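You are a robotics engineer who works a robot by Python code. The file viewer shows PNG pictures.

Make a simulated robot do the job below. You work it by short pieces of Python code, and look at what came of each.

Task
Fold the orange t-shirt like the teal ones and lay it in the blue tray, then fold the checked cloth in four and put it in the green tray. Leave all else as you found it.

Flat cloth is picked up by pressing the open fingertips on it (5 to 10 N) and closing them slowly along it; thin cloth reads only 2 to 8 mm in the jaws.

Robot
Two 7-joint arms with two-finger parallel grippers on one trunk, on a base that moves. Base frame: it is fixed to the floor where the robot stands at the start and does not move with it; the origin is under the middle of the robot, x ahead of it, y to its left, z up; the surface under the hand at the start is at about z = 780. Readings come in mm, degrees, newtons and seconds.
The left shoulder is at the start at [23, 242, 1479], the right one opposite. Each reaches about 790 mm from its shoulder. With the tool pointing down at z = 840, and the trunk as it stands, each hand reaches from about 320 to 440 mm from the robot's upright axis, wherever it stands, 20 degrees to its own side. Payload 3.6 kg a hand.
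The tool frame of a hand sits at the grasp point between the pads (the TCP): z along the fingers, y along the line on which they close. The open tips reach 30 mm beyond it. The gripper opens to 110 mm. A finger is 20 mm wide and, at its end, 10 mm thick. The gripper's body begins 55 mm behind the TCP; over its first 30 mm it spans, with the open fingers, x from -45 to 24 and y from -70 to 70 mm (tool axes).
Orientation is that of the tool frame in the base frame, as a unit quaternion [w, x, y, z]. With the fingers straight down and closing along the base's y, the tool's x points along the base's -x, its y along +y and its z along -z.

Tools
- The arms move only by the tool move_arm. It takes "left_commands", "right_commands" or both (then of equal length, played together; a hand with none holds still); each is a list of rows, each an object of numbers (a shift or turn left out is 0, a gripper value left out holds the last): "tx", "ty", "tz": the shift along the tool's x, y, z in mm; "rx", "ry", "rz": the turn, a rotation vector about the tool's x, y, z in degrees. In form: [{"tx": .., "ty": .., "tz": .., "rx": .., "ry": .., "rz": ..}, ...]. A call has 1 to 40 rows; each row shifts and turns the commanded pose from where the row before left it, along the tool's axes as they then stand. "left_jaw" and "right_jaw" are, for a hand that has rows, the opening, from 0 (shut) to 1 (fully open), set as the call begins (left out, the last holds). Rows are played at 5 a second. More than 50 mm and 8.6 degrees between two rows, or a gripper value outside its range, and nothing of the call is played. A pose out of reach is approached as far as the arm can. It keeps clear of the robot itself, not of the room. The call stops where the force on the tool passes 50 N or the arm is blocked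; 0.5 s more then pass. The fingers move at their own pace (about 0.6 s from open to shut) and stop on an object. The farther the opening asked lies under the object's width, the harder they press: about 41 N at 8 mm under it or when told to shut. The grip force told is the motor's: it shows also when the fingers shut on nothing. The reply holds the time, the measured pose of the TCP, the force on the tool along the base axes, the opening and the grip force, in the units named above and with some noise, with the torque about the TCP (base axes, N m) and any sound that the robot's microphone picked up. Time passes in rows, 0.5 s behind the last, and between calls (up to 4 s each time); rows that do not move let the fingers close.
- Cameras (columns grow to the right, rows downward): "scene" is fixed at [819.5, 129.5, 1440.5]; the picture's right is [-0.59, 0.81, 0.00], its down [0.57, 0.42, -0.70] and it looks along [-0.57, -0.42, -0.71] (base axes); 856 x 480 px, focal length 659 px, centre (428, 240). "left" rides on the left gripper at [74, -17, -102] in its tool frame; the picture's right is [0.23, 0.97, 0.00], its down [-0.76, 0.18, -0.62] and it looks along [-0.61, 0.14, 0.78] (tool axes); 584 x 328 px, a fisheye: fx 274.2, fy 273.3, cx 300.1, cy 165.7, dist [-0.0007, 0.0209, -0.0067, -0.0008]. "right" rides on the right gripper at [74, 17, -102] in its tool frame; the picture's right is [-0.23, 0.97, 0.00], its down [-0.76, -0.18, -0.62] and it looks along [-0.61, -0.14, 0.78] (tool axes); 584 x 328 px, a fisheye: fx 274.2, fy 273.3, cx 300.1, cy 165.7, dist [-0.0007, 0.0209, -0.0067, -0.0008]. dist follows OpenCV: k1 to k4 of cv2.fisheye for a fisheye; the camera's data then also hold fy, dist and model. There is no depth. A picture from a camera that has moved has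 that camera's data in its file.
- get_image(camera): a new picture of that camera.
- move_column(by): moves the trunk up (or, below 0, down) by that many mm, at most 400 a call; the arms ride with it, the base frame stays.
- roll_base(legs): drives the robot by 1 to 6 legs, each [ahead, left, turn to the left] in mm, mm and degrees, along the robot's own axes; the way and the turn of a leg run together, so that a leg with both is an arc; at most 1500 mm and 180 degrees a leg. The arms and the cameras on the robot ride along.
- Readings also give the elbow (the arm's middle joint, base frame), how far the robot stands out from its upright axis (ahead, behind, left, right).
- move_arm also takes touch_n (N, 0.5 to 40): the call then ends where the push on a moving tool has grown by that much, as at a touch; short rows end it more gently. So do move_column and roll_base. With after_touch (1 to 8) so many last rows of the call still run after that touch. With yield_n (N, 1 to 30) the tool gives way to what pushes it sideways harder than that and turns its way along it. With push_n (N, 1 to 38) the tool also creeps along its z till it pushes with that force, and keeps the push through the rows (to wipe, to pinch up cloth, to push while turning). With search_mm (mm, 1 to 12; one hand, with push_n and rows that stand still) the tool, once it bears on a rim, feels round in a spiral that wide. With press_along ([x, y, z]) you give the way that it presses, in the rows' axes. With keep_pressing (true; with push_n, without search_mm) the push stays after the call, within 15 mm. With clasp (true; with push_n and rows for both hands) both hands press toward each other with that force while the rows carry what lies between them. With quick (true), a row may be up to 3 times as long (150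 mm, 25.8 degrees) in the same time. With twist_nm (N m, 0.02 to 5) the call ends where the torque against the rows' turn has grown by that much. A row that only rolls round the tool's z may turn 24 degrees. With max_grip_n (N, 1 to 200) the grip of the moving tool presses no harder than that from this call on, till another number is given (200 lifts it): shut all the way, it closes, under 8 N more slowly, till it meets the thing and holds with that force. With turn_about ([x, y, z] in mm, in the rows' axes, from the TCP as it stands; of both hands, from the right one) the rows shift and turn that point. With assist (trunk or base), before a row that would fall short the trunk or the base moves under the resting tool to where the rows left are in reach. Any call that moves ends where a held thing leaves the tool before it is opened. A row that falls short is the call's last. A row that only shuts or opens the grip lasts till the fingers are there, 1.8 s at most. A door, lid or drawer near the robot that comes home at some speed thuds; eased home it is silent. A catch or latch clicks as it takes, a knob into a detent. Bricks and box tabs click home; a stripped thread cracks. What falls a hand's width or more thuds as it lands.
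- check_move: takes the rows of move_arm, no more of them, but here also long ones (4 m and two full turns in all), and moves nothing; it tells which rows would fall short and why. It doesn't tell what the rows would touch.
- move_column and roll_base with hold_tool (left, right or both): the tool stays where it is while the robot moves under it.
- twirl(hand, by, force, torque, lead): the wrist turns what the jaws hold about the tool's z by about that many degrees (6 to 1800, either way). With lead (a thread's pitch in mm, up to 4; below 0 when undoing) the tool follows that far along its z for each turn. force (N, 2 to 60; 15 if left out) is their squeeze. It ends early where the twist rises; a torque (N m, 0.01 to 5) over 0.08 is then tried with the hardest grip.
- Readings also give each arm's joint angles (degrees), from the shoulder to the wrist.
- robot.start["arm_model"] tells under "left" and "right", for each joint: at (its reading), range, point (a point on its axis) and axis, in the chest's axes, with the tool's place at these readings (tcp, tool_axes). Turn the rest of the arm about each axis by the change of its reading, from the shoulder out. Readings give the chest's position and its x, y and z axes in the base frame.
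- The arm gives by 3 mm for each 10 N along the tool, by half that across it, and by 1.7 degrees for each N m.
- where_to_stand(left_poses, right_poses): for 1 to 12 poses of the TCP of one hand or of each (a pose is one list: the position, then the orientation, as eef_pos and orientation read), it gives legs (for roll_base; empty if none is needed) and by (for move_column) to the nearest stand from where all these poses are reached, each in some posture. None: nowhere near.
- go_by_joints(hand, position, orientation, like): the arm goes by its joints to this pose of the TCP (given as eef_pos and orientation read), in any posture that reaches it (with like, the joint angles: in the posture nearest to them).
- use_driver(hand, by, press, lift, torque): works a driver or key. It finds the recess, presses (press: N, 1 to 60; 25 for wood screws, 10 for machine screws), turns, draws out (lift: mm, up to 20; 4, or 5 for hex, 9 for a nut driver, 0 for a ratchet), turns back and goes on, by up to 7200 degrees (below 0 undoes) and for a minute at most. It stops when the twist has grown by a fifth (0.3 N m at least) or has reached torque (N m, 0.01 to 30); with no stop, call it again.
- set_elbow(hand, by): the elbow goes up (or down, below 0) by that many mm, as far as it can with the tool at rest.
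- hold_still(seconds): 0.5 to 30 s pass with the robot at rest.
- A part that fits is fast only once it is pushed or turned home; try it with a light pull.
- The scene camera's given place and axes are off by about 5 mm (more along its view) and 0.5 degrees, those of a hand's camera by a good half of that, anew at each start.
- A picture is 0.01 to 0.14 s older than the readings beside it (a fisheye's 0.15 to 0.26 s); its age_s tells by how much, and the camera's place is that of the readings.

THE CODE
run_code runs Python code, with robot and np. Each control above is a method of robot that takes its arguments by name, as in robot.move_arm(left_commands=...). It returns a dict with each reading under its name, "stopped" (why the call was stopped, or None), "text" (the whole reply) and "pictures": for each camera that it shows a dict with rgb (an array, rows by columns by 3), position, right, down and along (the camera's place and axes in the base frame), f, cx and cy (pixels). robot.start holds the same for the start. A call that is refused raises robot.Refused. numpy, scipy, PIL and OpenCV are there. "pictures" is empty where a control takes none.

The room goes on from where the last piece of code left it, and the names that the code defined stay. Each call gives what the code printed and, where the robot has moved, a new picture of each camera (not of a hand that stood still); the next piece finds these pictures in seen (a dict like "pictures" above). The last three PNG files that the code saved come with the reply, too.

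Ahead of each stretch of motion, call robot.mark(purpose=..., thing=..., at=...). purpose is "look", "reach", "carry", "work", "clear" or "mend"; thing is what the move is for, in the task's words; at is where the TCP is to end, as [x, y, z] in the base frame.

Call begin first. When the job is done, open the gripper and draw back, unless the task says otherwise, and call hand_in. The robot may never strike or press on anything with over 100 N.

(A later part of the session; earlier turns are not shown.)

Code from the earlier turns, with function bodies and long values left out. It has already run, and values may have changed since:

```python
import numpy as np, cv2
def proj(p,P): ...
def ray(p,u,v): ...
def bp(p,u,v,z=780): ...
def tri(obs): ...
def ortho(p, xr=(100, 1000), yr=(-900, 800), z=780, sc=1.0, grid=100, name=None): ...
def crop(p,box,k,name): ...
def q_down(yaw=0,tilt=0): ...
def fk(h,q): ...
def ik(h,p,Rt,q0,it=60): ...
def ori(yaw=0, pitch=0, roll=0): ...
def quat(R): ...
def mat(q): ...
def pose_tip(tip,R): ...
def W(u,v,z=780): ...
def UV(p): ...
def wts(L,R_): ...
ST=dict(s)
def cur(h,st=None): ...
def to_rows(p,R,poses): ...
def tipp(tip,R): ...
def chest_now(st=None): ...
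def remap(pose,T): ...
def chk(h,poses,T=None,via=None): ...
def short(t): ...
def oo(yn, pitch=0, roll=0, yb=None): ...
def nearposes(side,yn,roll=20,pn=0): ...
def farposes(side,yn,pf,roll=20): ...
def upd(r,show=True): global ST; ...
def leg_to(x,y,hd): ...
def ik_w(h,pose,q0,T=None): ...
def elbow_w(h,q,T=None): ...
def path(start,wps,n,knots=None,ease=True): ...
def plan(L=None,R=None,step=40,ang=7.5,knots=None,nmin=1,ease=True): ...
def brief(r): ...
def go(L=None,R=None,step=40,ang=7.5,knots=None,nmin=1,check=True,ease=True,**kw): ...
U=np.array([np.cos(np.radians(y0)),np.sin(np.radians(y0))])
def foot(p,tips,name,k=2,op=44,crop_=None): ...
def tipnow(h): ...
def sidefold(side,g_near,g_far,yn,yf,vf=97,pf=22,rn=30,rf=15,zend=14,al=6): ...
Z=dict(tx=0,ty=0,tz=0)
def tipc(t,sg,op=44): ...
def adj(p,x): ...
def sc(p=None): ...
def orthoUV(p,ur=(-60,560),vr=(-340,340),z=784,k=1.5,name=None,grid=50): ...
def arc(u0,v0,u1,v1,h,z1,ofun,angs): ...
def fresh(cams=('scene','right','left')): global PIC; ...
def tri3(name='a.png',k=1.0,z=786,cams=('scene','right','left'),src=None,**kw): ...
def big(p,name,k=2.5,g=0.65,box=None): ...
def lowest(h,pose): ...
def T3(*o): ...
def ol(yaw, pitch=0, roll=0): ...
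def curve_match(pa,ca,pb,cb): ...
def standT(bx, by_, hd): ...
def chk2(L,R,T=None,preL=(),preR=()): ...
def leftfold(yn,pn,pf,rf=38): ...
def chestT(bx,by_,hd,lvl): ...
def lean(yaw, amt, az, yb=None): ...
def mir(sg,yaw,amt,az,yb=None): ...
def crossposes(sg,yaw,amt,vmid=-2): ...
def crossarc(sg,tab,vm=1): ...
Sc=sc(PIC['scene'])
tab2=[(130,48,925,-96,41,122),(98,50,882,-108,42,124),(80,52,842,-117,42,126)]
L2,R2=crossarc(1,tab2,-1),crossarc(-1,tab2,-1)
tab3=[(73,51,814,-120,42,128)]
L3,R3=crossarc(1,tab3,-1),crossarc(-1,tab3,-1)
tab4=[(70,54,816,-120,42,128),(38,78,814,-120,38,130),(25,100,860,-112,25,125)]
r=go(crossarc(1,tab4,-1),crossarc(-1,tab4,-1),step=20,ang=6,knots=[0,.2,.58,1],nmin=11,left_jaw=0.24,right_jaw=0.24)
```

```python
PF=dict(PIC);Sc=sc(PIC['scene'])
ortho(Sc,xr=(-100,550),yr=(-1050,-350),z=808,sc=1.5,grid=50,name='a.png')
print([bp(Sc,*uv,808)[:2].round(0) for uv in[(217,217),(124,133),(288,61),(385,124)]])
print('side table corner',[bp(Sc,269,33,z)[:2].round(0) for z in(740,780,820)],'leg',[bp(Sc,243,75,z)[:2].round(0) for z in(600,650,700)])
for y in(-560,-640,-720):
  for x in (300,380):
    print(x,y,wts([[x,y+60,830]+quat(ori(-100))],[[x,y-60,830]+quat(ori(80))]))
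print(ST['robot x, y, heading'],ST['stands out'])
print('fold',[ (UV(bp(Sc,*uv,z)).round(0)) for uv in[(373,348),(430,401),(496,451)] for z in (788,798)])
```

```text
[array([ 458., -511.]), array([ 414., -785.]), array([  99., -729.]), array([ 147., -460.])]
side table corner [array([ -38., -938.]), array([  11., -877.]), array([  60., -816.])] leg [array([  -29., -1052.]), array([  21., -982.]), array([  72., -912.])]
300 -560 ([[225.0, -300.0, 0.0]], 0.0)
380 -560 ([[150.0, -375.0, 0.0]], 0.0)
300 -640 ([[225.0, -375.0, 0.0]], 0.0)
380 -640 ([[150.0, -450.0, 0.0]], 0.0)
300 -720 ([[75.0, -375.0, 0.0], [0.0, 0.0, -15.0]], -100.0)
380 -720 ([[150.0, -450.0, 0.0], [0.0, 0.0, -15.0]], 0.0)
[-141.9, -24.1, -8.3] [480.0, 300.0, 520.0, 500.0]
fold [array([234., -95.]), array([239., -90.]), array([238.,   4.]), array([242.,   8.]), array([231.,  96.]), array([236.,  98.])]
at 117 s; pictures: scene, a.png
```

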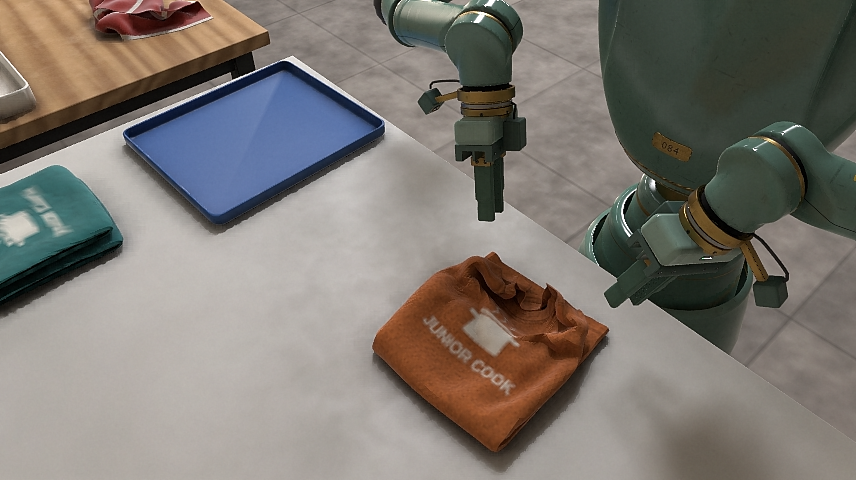

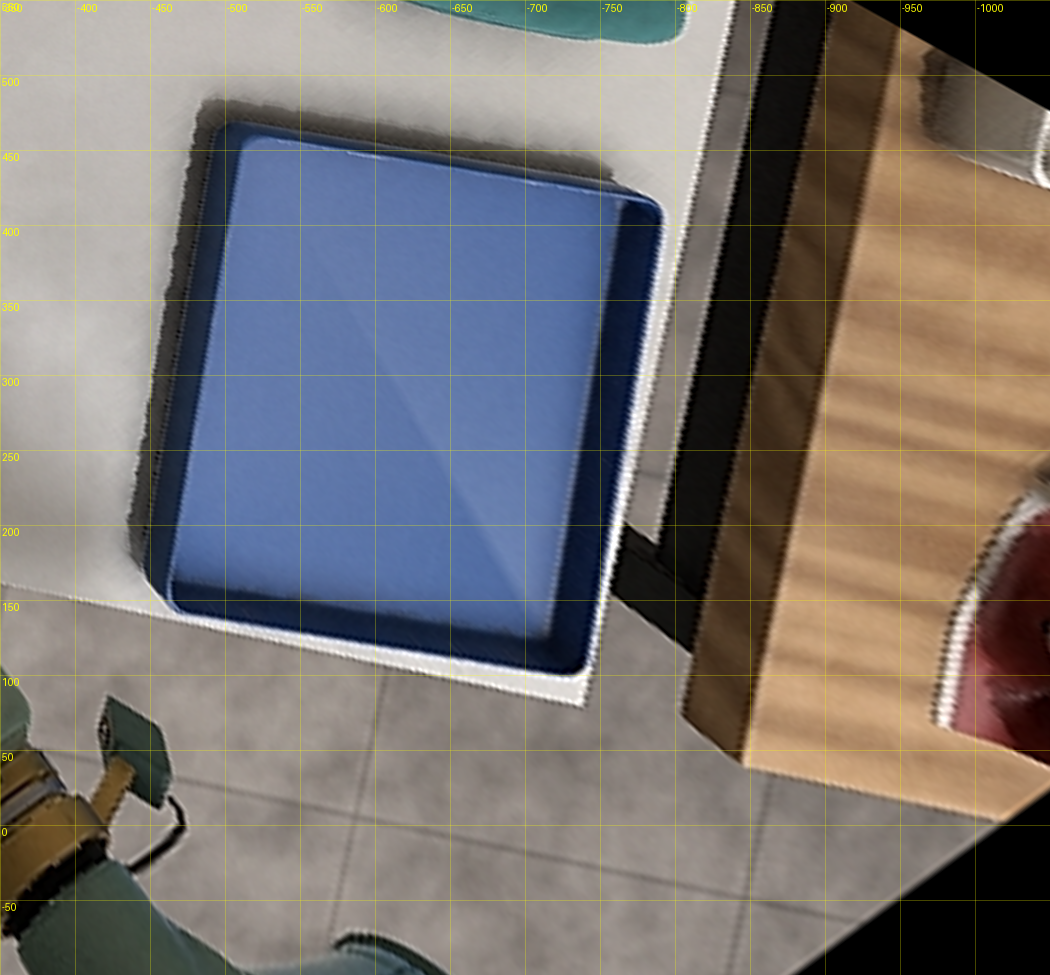

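```python
TC=np.array([282.,-623]);TY=-9.5;TU=np.array([np.cos(np.radians(TY)),np.sin(np.radians(TY))]);TV=np.array([-TU[1],TU[0]])
def WT(u,v,z): return np.r_[TC+u*TU+v*TV,z]
def UVT(p): d=np.array(p[:2])-TC;return np.array([d@TU,d@TV])
def pair(tab,Wf=W,vm=-2,yb=None):
    return [[tipp(Wf(u,vm+sg*v,z),mir(sg,yaw,amt,az,yb)) for u,v,z,yaw,amt,az in tab] for sg in(1,-1)]
tabA=[(120,80,870,-100,18,105),(199,60,840,-90,12,90),(199,60,790,-90,12,90)]
tabB=[(190,60,850,-90,16,105),(155,60,930,-90,24,125),(100,60,1015,-90,32,135)]
tabC=[(-110,60,985,-90,30,135),(-75,60,945,-90,27,130),(-10,60,905,-90,22,120),(45,60,845,-90,15,100),(70,60,795,-90,12,90)]
bx,by_,hd=ST['robot x, y, heading'];T1=standT(bx+90*U[0],by_+90*U[1],hd)
LA,RA=pair(tabA+tabB);print(chk2(LA,RA,T1))
b=WT(-450,25,0);print(b);T2=standT(b[0],b[1],TY-1)
LC_,RC_=pair(tabC,WT,0,TY);print(chk2(LC_,RC_,T2,[remap(p,T1) for p in LA],[remap(p,T1) for p in RA]))
```

```text
OK
[-157.70233055 -524.07143732    0.        ]
l r7 (1 is at the shoulder) 35.0 | r r7 (1 is at the shoulder) 43.0
at 117 s; pictures: scene
```

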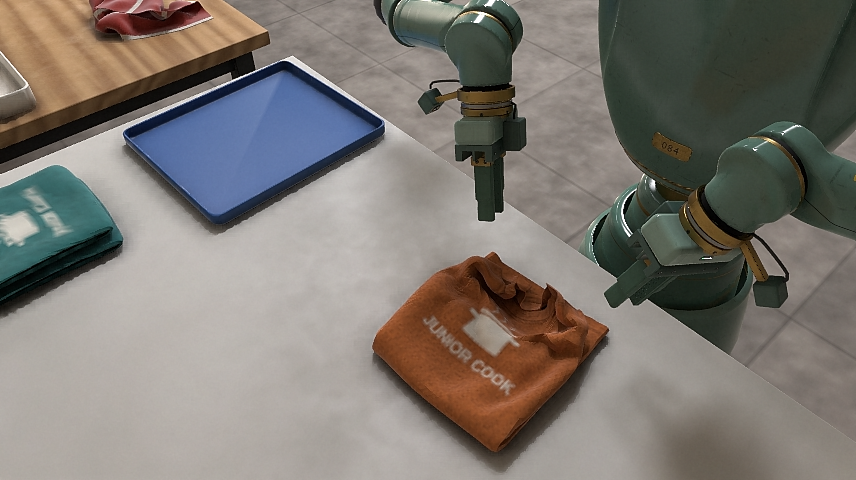

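```python
tabB=[(190,60,850,-90,16,100),(140,60,925,-90,24,112),(50,60,1012,-90,32,120)]
tabC=[(-105,60,985,-90,30,118),(-70,60,945,-90,27,115),(-10,60,905,-90,22,110),(45,60,845,-90,15,100),(70,60,795,-90,12,90)]
LA,RA=pair(tabA+tabB);print(chk2(LA,RA))
for du,dv in((-500,25),(-520,15),(-540,15)):
    b=WT(du,dv,0);T2=standT(b[0],b[1],TY-1)
    LC_,RC_=pair(tabC,WT,0,TY);print(b.round(0),chk2(LC_,RC_,T2,LA,RA))
```

```text
OK
[-207. -516.    0.] OK
[-228. -522.    0.] OK
[-248. -519.    0.] OK
at 117 s; pictures: scene
```

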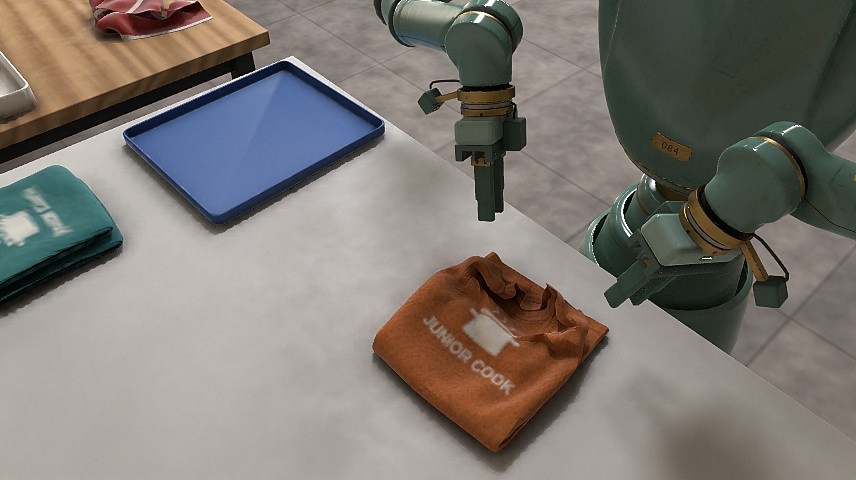

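```python
LA,RA=pair([(120,80,868,-100,18,105),(198,62,838,-90,12,90),(199,61,803,-90,12,90)])
robot.mark(purpose='reach',thing='folded orange t-shirt, at its fold',at=list(map(float,W(199,60,820))))
r=go(LA,RA,step=36,left_jaw=50/110,right_jaw=50/110)
r=upd(robot.move_arm(left_commands=[Z]*7,right_commands=[Z]*7,push_n=8),False);brief(r)
print(UV(tipnow('left')[0]),UV(tipnow('right')[0]),tipnow('left')[0][2],tipnow('right')[0][2])
```

```text
10 rows
{'time': 119.2, 'stopped': None, 'left_eef_pos': [478.1, -38.2, 831.9], 'left_ft_force': [0.2, -0.7, -0.5], 'left_opening': 50.0, 'left_joint angles': [81.9, 11.3, -79.9, 52.0, 108.5, -91.1, -24.5], 'left_elbow': [272.8, 196.0, 1058.1], 'right_eef_pos': [459.0, -171.7, 832.1], 'right_ft_force': [0.1, 0.2, -0.1], 'right_opening': 50.2, 'right_joint angles': [74.1, 6.9, -60.0, 50.5, 95.6, -102.4, -22.3], 'right_elbow': [188.1, -326.1, 1026.1]}
{"left joints allow a turn about the tool's z of": [150.0, -220.0], "right joints allow a turn about the tool's z of": [190.0, -150.0]}
{'time': 120.9, 'stopped': None, 'left_eef_pos': [477.6, -41.5, 819.0], 'left_ft_force': [-0.3, 1.2, 7.5], 'left_opening': 50.0, 'left_joint angles': [80.7, 9.8, -79.8, 49.4, 107.1, -89.5, -26.4], 'left_elbow': [270.9, 188.0, 1050.8], 'right_eef_pos': [458.8, -169.2, 819.6], 'right_ft_force': [0.3, -1.0, 5.2], 'right_opening': 50.2, 'right_joint angles': [73.4, 5.7, -60.2, 48.2, 93.9, -100.2, -24.4], 'right_elbow': [187.0, -319.9, 1022.0]}
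{'left_mean force': [0.35, 0.33, 2.22], 'right_mean force': [-0.08, -0.64, 2.21], "left joints allow a turn about the tool's z of": [140.0, -220.0], "right joints allow a turn about the tool's z of": [190.0, -140.0]}
[199.20904431  55.64703854] [198.86755069 -60.83255279] 789.6613546852456 790.2767093396859
at 121 s; pictures: scene, right, left
```

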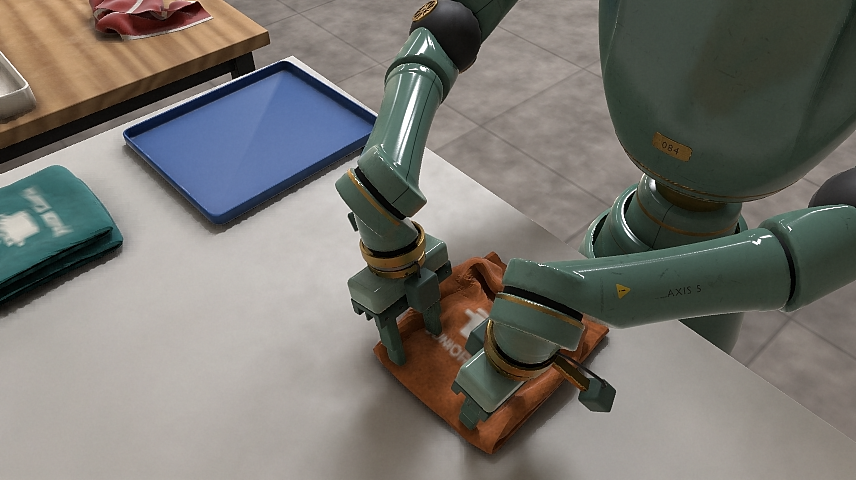

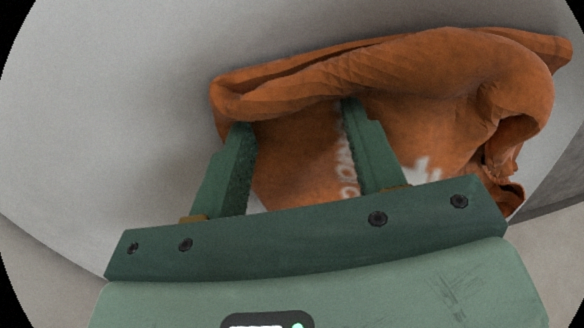

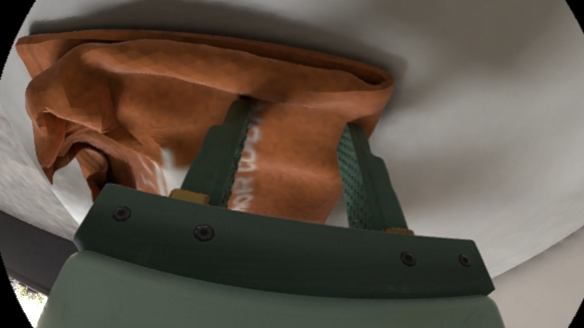

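```python
r=upd(robot.move_arm(left_commands=[Z]*7,right_commands=[Z]*7,push_n=8,left_jaw=0,right_jaw=0),False);brief(r)
print(r['left_grip_force'],r['right_grip_force'],tipnow('left')[0][2],tipnow('right')[0][2])
```

```text
{'time': 128.0, 'stopped': None, 'left_eef_pos': [477.1, -42.0, 818.1], 'left_ft_force': [1.3, -0.5, 8.1], 'left_opening': 4.2, 'left_joint angles': [80.6, 9.8, -79.7, 49.6, 106.8, -89.3, -26.1], 'left_elbow': [270.0, 188.2, 1051.2], 'right_eef_pos': [459.0, -168.0, 819.1], 'right_ft_force': [-2.0, 0.3, 8.6], 'right_opening': 7.8, 'right_joint angles': [73.6, 5.2, -60.1, 47.1, 94.1, -100.3, -24.8], 'right_elbow': [188.1, -317.2, 1022.9]}
{'left_mean force': [0.92, -0.59, 8.0], 'right_mean force': [-1.79, 0.32, 8.33], "left joints allow a turn about the tool's z of": [140.0, -220.0], "right joints allow a turn about the tool's z of": [190.0, -140.0]}
40.9 32.4 788.7692999714642 789.7930005545204
at 128 s; pictures: scene, right, left
```

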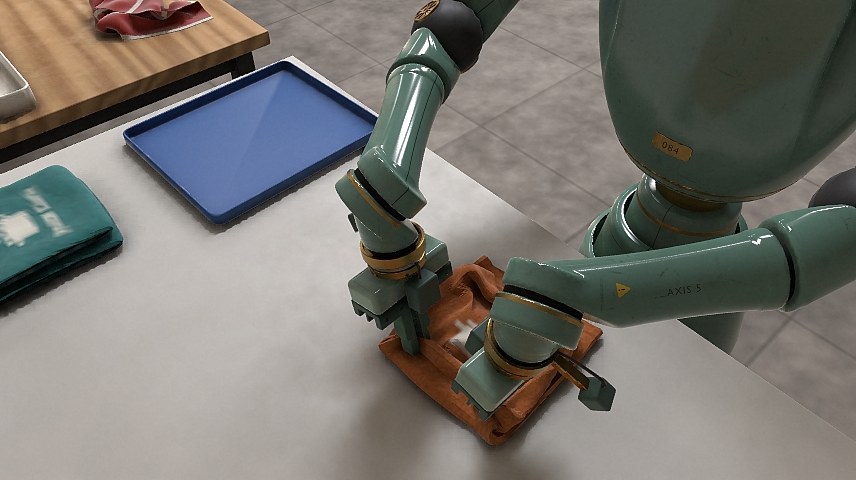

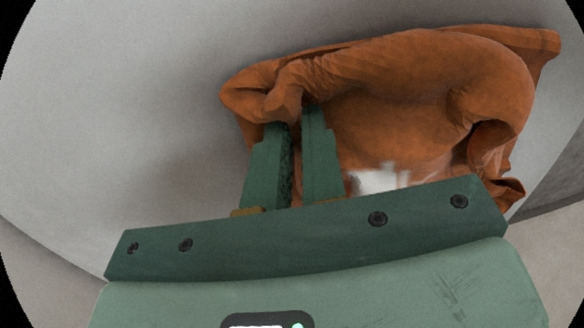

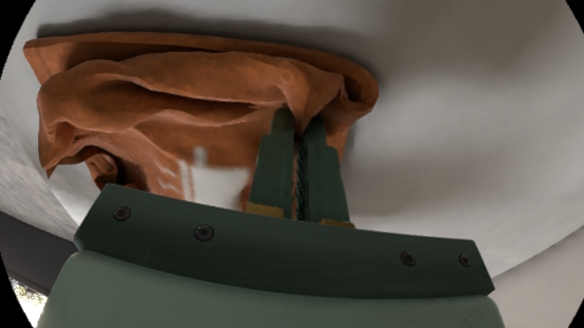

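```python
robot.mark(purpose='mend',thing='orange t-shirt, undo the pinch that missed the lower half',at=list(map(float,W(140,60,890))))
r=upd(robot.move_arm(left_commands=[Z]*3,right_commands=[Z]*3,left_jaw=54/110,right_jaw=54/110),False);brief(r)
LA,RA=pair([(199,60,835,-90,12,90),(160,62,868,-100,12,95)])
r=go(LA,RA,step=26)
tri3(k=1.6,ur=(-80,340),vr=(-170,170),z=805)
big(PIC['scene'],'b.png',4,0.7,(350,220,650,470))
```

```text
{'time': 130.3, 'stopped': None, 'left_eef_pos': [478.5, -42.7, 819.8], 'left_ft_force': [0.1, -0.2, 2.7], 'left_opening': 54.0, 'left_joint angles': [80.9, 9.5, -79.6, 49.2, 107.2, -89.9, -26.0], 'left_elbow': [271.1, 187.1, 1051.8], 'right_eef_pos': [459.8, -167.8, 820.3], 'right_ft_force': [0.3, 0.0, 1.5], 'right_opening': 53.4, 'right_joint angles': [73.7, 5.2, -60.0, 47.3, 94.2, -100.8, -24.4], 'right_elbow': [189.0, -317.1, 1024.0]}
{'left_mean force': [0.18, -0.42, 2.34], 'right_mean force': [0.06, 0.0, 1.51], "left joints allow a turn about the tool's z of": [140.0, -200.0], "right joints allow a turn about the tool's z of": [190.0, -140.0]}
5 rows
{'time': 131.8, 'stopped': None, 'left_eef_pos': [438.3, -30.0, 891.7], 'left_ft_force': [0.0, -0.5, -0.3], 'left_opening': 54.0, 'left_joint angles': [85.2, 21.0, -79.1, 75.6, 111.2, -97.9, -17.8], 'left_elbow': [276.0, 248.0, 1077.9], 'right_eef_pos': [417.6, -166.9, 892.1], 'right_ft_force': [-0.1, -0.3, -0.6], 'right_opening': 53.6, 'right_joint angles': [74.4, 15.9, -60.6, 75.3, 103.4, -113.1, -12.0], 'right_elbow': [175.9, -374.1, 1029.1]}
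{"left joints allow a turn about the tool's z of": [160.0, -220.0], "right joints allow a turn about the tool's z of": [190.0, -160.0]}
at 132 s; pictures: scene, right, left, a.png, b.png
```

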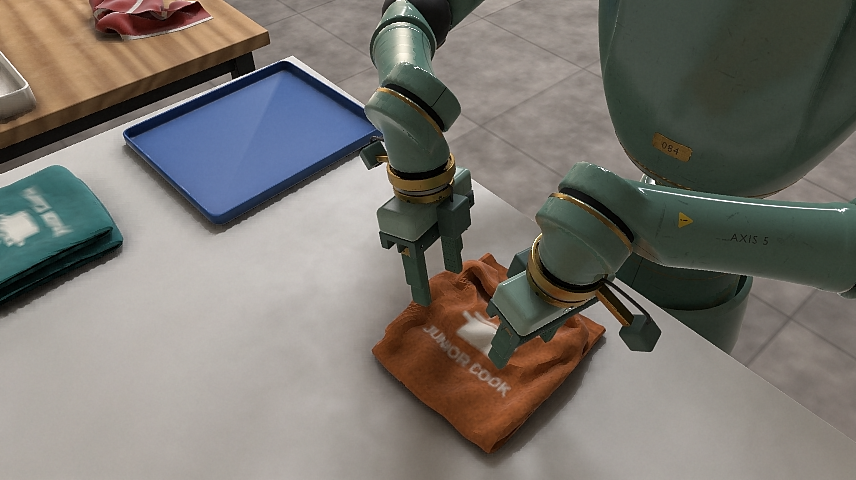

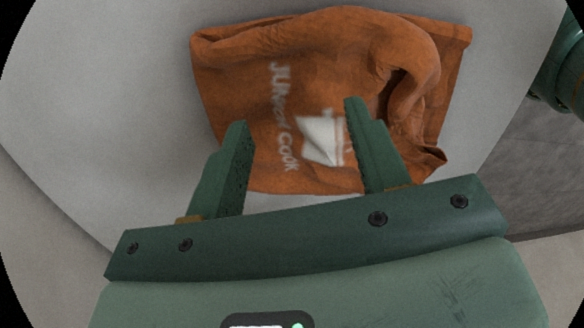

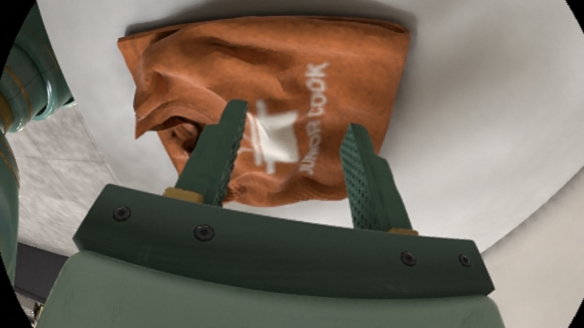

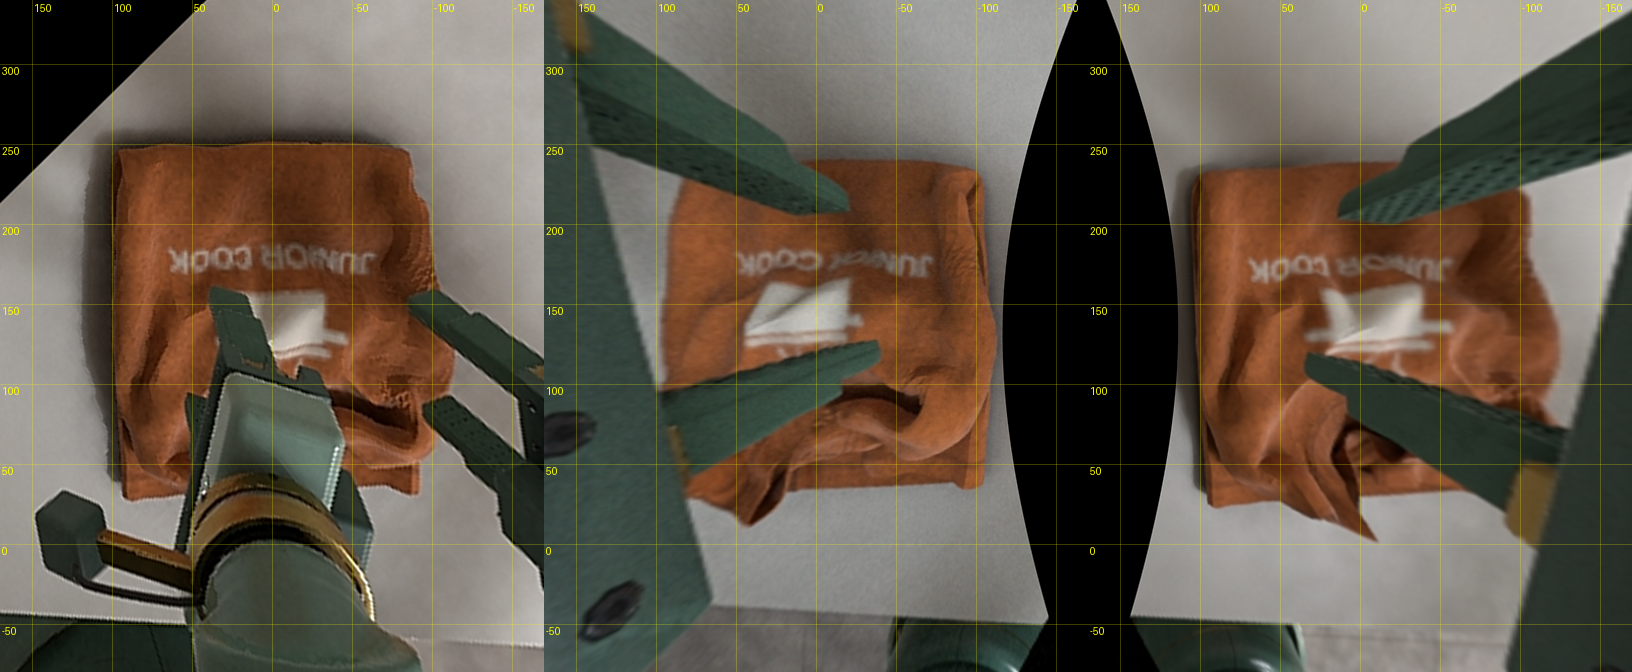

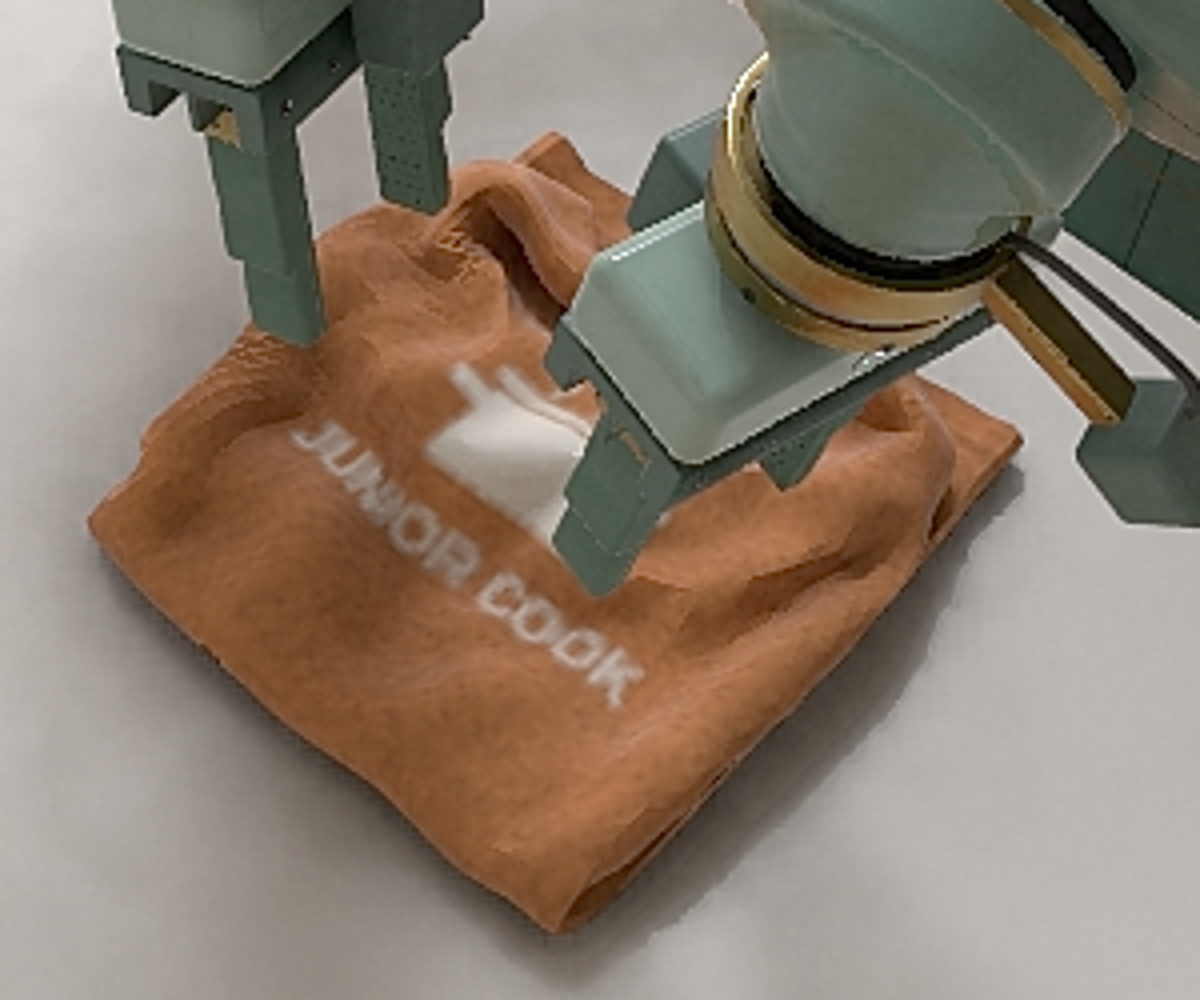

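```python
PG=dict(PIC)
big(PG['right'],'a.png',7,0.6,(320,0,490,200))
big(PG['left'],'b.png',7,0.6,(105,10,275,210))
big(PF['scene'],'c.png',9,0.6,(440,240,620,380))
```

```text
at 132 s; pictures: a.png, b.png, c.png
```

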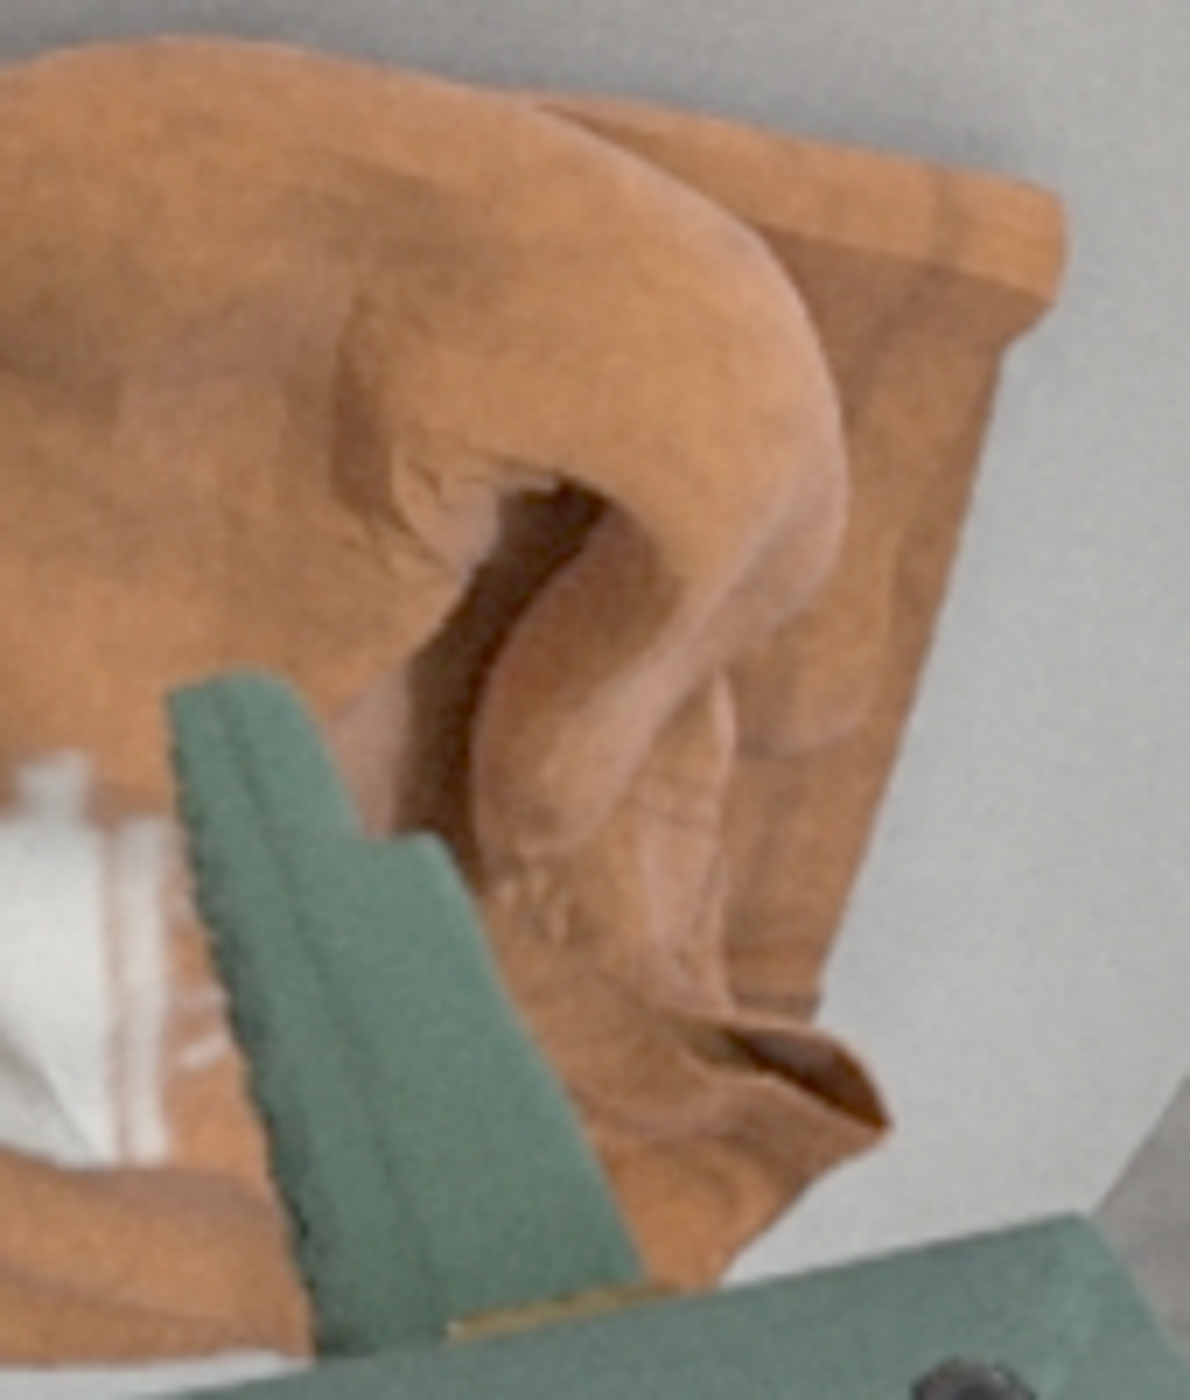

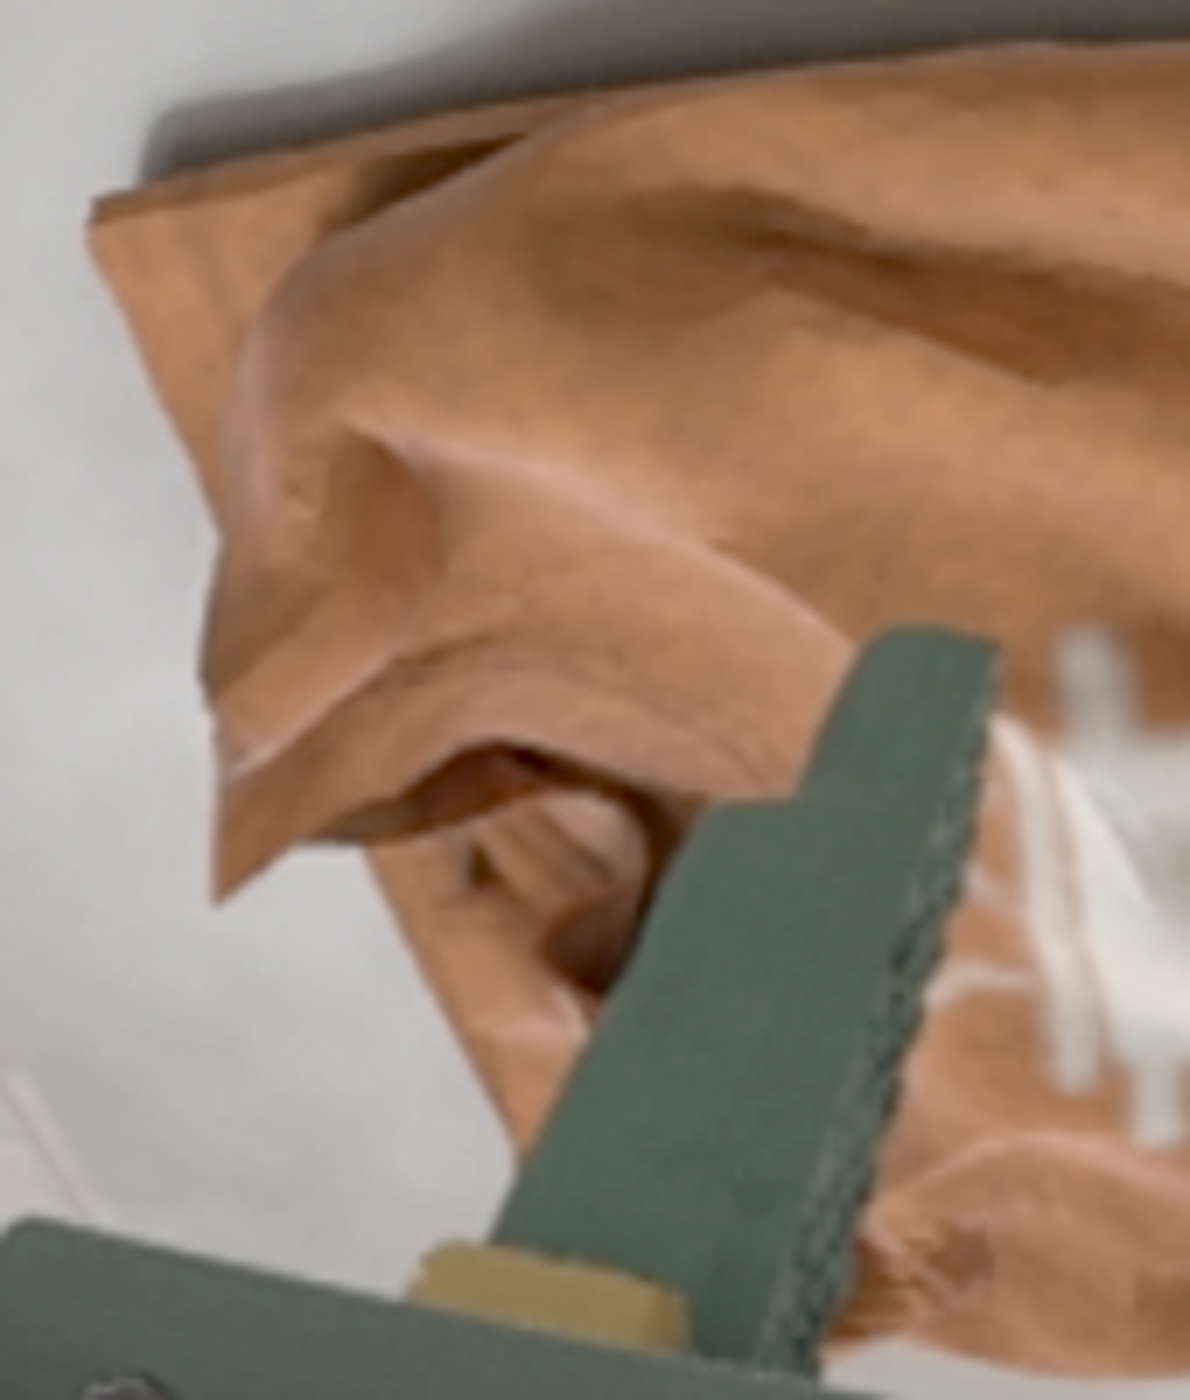

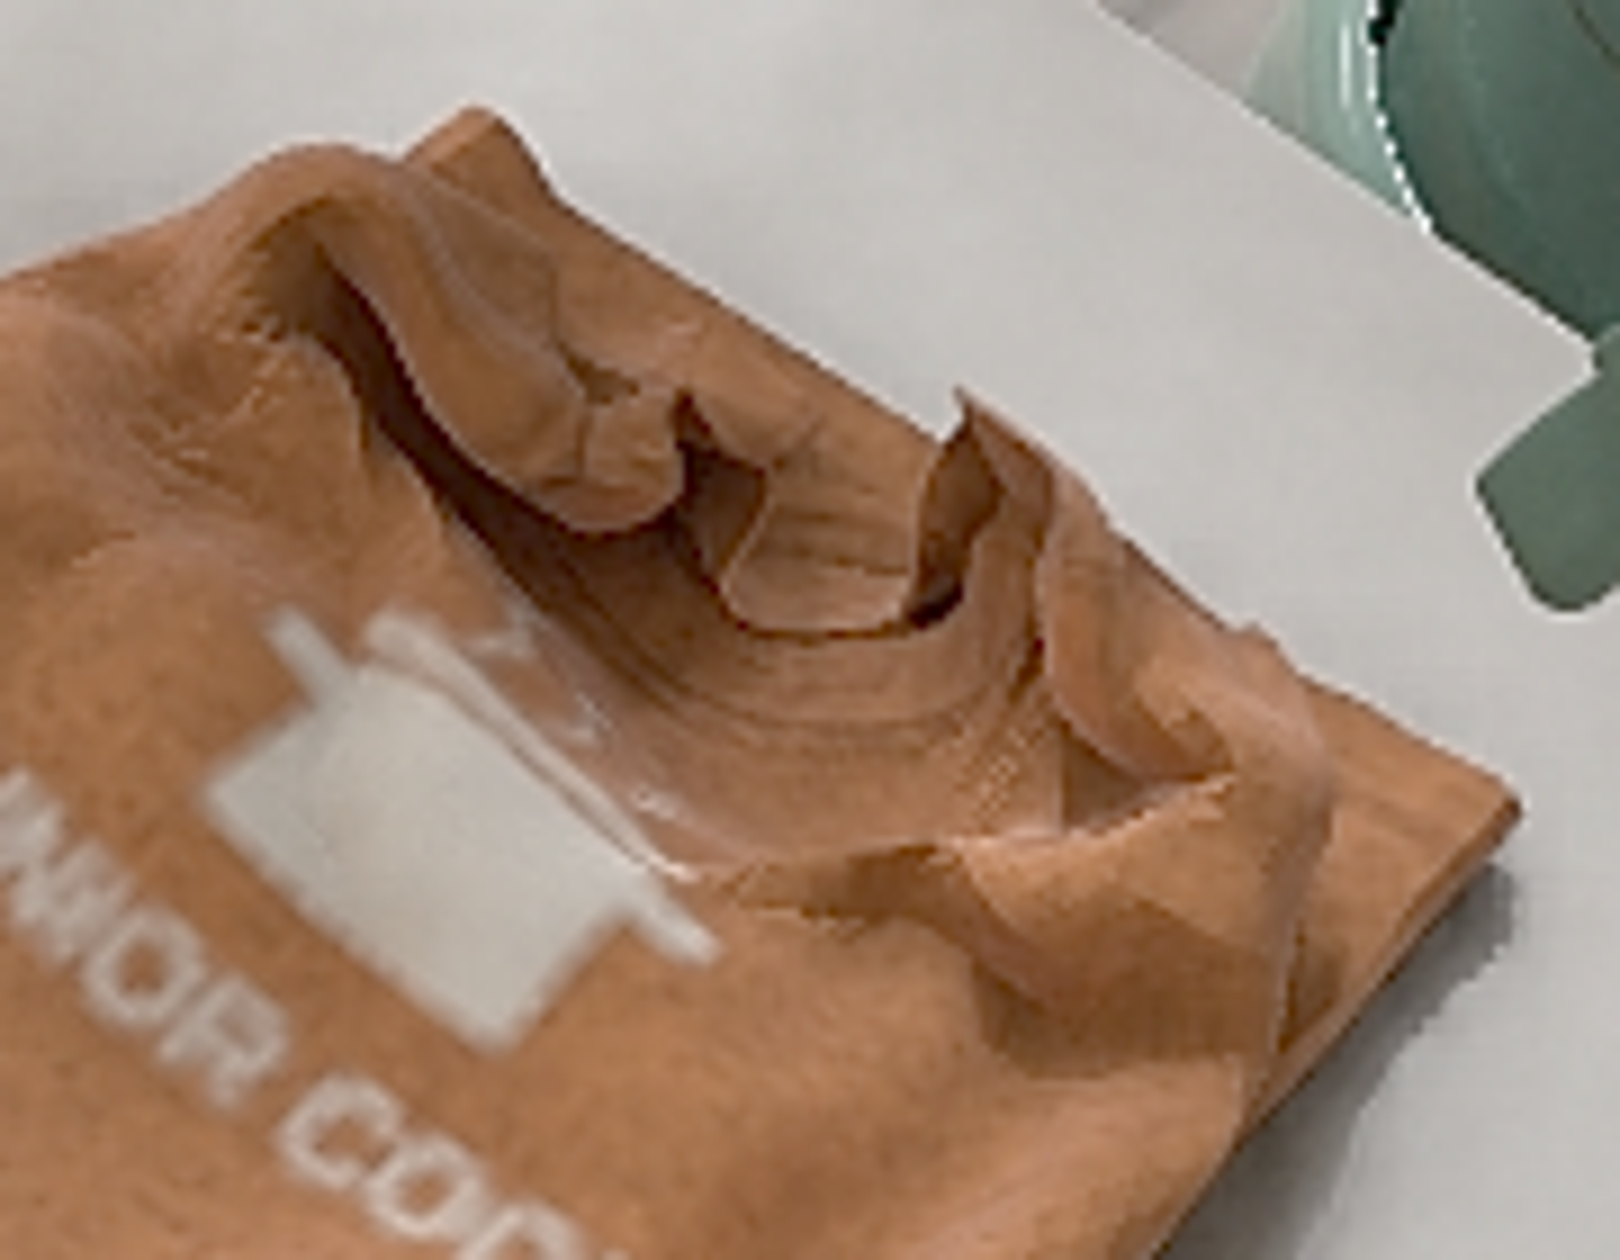

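```python
Rc_,Lc_,Sg,Sf=PG['right'],PG['left'],sc(PG['scene']),sc(PF['scene'])
print('L neck pt',T3((Rc_,446.9,161.4),(Lc_,136,139)))
print('R pocket',T3((Rc_,320+560/7,485/7),(Sg,350+475/4,220+192/4)))
print('R wrinkle',T3((Rc_,320+440/7,500/7),(Sg,350+455/4,220+240/4),(Lc_,105+930/7,10+1255/7)))
print('R curl tip',T3((Rc_,395.7,122.9),(Sf,505,290)))
print('R neck pt',T3((Lc_,173.6,132.9),(Sf,516,284)))
print('L pocket',T3((Lc_,105+345/7,10+420/7),(Sf,440+1225/9,240+770/9)))
print('pot lid R',T3((Rc_,320+55/7,765/7),(Sg,350+460/4,220+368/4)))
print('pot lid L',T3((Lc_,105+1085/7,10+635/7),(Sf,440+712/9,240+952/9)))
print('hem R',T3((Rc_,320+1065/7,220/7),(Sg,350+555/4,220+133/4)),'hem L',T3((Lc_,105+90/7,10+225/7),(Sg,350+1022/4,220+440/4)))
# plane sweep between the two hand views and the scene view
def sweep(cams,ur,vr,zs,k=1):
    sc_=[]
    for z in zs:
        ims=[np.asarray(orthoUV(c,ur=ur,vr=vr,z=z,k=k,grid=10000).convert('L'),np.float32) for c in cams]
        n=[]
        for i in ims:
            h=i-cv2.GaussianBlur(i,(0,0),5);n.append(h/np.sqrt(cv2.GaussianBlur(h*h,(0,0),6)+2))
        sc_.append(sum(cv2.GaussianBlur(n[a]*n[b],(0,0),6) for a in range(len(n)) for b in range(a)))
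    return np.array(zs)[np.argmax(sc_,0)],np.max(sc_,0)
H,Q=sweep([Rc_,Lc_],(10,260),(-120,120),list(range(782,850,2)))
for u in range(240,20,-15): print(u,' '.join(f'{H[260-u,120-v]-780:3d}' if Q[260-u,120-v]>.45 else '  .' for v in range(100,-101,-15)))
```

```text
L neck pt (array([27., 15.]), 829, array([2.5, 2.5]))
R pocket (array([ 91., -77.]), 828, array([3.9, 3.9]))
R wrinkle (array([102., -71.]), 819, array([1.3, 2.5, 1.6]))
R curl tip (array([ 83., -24.]), 822, array([4.3, 4.3]))
R neck pt (array([ 15., -52.]), 756, array([2.1, 2.1]))
L pocket (array([48., 64.]), 805, array([0., 0.]))
pot lid R (array([138., -38.]), 820, array([2.2, 2.2]))
pot lid L (array([130.,  42.]), 819, array([2.3, 2.3]))
hem R (array([ 25., -96.]), 793, array([1.9, 1.9])) hem L (array([28., 93.]), 806, array([2.2, 2.2]))
240   .   .   .   .   .   .   .  28   .   .   .   .   .   .
225   .   .   .   .   .   .   .   6   .   .   .   .   .   .
210   .  32   .   .   .   .  28   2   .   .   .   .   .   .
195   .   .   .   .   .   .   .  10   .   .   .   .   .   .
180  18  34   .   .   .   .  50   .   .   8   4   .   .   .
165   .  34   .   .  22   2  44  32   .   .  16   .   .   .
150   .  34   .  62  22   .   .  10  34  34   .   .   .  58
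135   .  34  46  14   .   .   .   .   .   .   .   .   .   .
120   .  32  32   .   .   .   .   .   .   .   .   .   .   .
105  26   .   .   .   .   .   .   .   .  34   .   .   .  36
90   .   .   .   .   .   .   .  68   .   .   .   .   .   .
75   .   .   .   .   .   .   .  18   .   .   .   .   .   .
60   .   .   .   .   .   .   .   .   .   .   .   .   .   .
45   .   .   .   .   .   .   .   .  48  46   .   .   .   .
30   .   .   .  34  34   .   .   .   .   .   .   .   .   .
at 132 s; pictures: none, as the robot has not moved
```

```python
oL=mir(1,-95,30,108);oR=mir(-1,-95,30,108)
L1=[tipp(W(112,30,848),mir(1,-97,26,104)),tipp(W(92,24,822),oL),tipp(W(90,23,804),oL)]
R1=[tipp(W(128,-26,848),mir(-1,-97,26,104)),tipp(W(116,-18,822),oR),tipp(W(114,-18,805),oR)]
L2=[tipp(W(u,v,z),oL) for u,v,z in[(68,34,803),(45,55,803),(25,80,803),(10,104,805),(10,112,845)]]
R2=[tipp(W(u,v,z),oR) for u,v,z in[(88,-34,804),(60,-56,803),(34,-80,803),(12,-104,805),(10,-114,845)]]
print(chk2(L1+L2,R1+R2))
robot.mark(purpose='work',thing='orange t-shirt, smooth the shoulders',at=list(map(float,L2[-2][0])))
r=go(L1,R1,step=22,knots=[0,.55,.82,1],left_jaw=14/110,right_jaw=14/110)
r=go(L2,R2,step=16,ease=False,knots=[0,.2,.42,.62,.8,1])
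tri3(k=1.6,ur=(-80,340),vr=(-170,170),z=805)
big(PIC['scene'],'b.png',4,0.7,(350,220,650,470))
```

```text
OK
8 rows
{'time': 133.7, 'stopped': None, 'left_eef_pos': [361.1, -49.4, 829.9], 'left_ft_force': [0.4, -0.1, -0.1], 'left_opening': 14.0, 'left_joint angles': [67.2, 31.7, -75.0, 99.4, 86.9, -72.1, -12.6], 'left_elbow': [230.0, 310.1, 1004.0], 'right_eef_pos': [375.5, -121.9, 831.4], 'right_ft_force': [-0.1, 0.2, -0.5], 'right_opening': 13.6, 'right_joint angles': [55.7, 20.7, -55.3, 91.9, 83.7, -88.9, -16.0], 'right_elbow': [116.1, -392.0, 952.0]}
{"left joints allow a turn about the tool's z of": [160.0, -180.0], "right joints allow a turn about the tool's z of": [190.0, -150.0]}
19 rows
{'time': 138.4, 'stopped': None, 'left_eef_pos': [296.0, 50.3, 870.5], 'left_ft_force': [0.0, -0.4, -0.5], 'left_opening': 14.0, 'left_joint angles': [65.5, 54.2, -73.0, 124.5, 90.1, -72.4, -8.8], 'left_elbow': [179.1, 414.9, 1039.9], 'right_eef_pos': [258.4, -201.8, 869.7], 'right_ft_force': [-0.4, -0.1, -0.8], 'right_opening': 13.6, 'right_joint angles': [47.0, 45.7, -50.9, 124.6, 90.3, -89.7, -6.6], 'right_elbow': [29.1, -501.2, 973.9]}
{"left joints allow a turn about the tool's z of": [160.0, -180.0], "right joints allow a turn about the tool's z of": [180.0, -160.0]}
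at 138 s; pictures: scene, right, left, a.png, b.png
```

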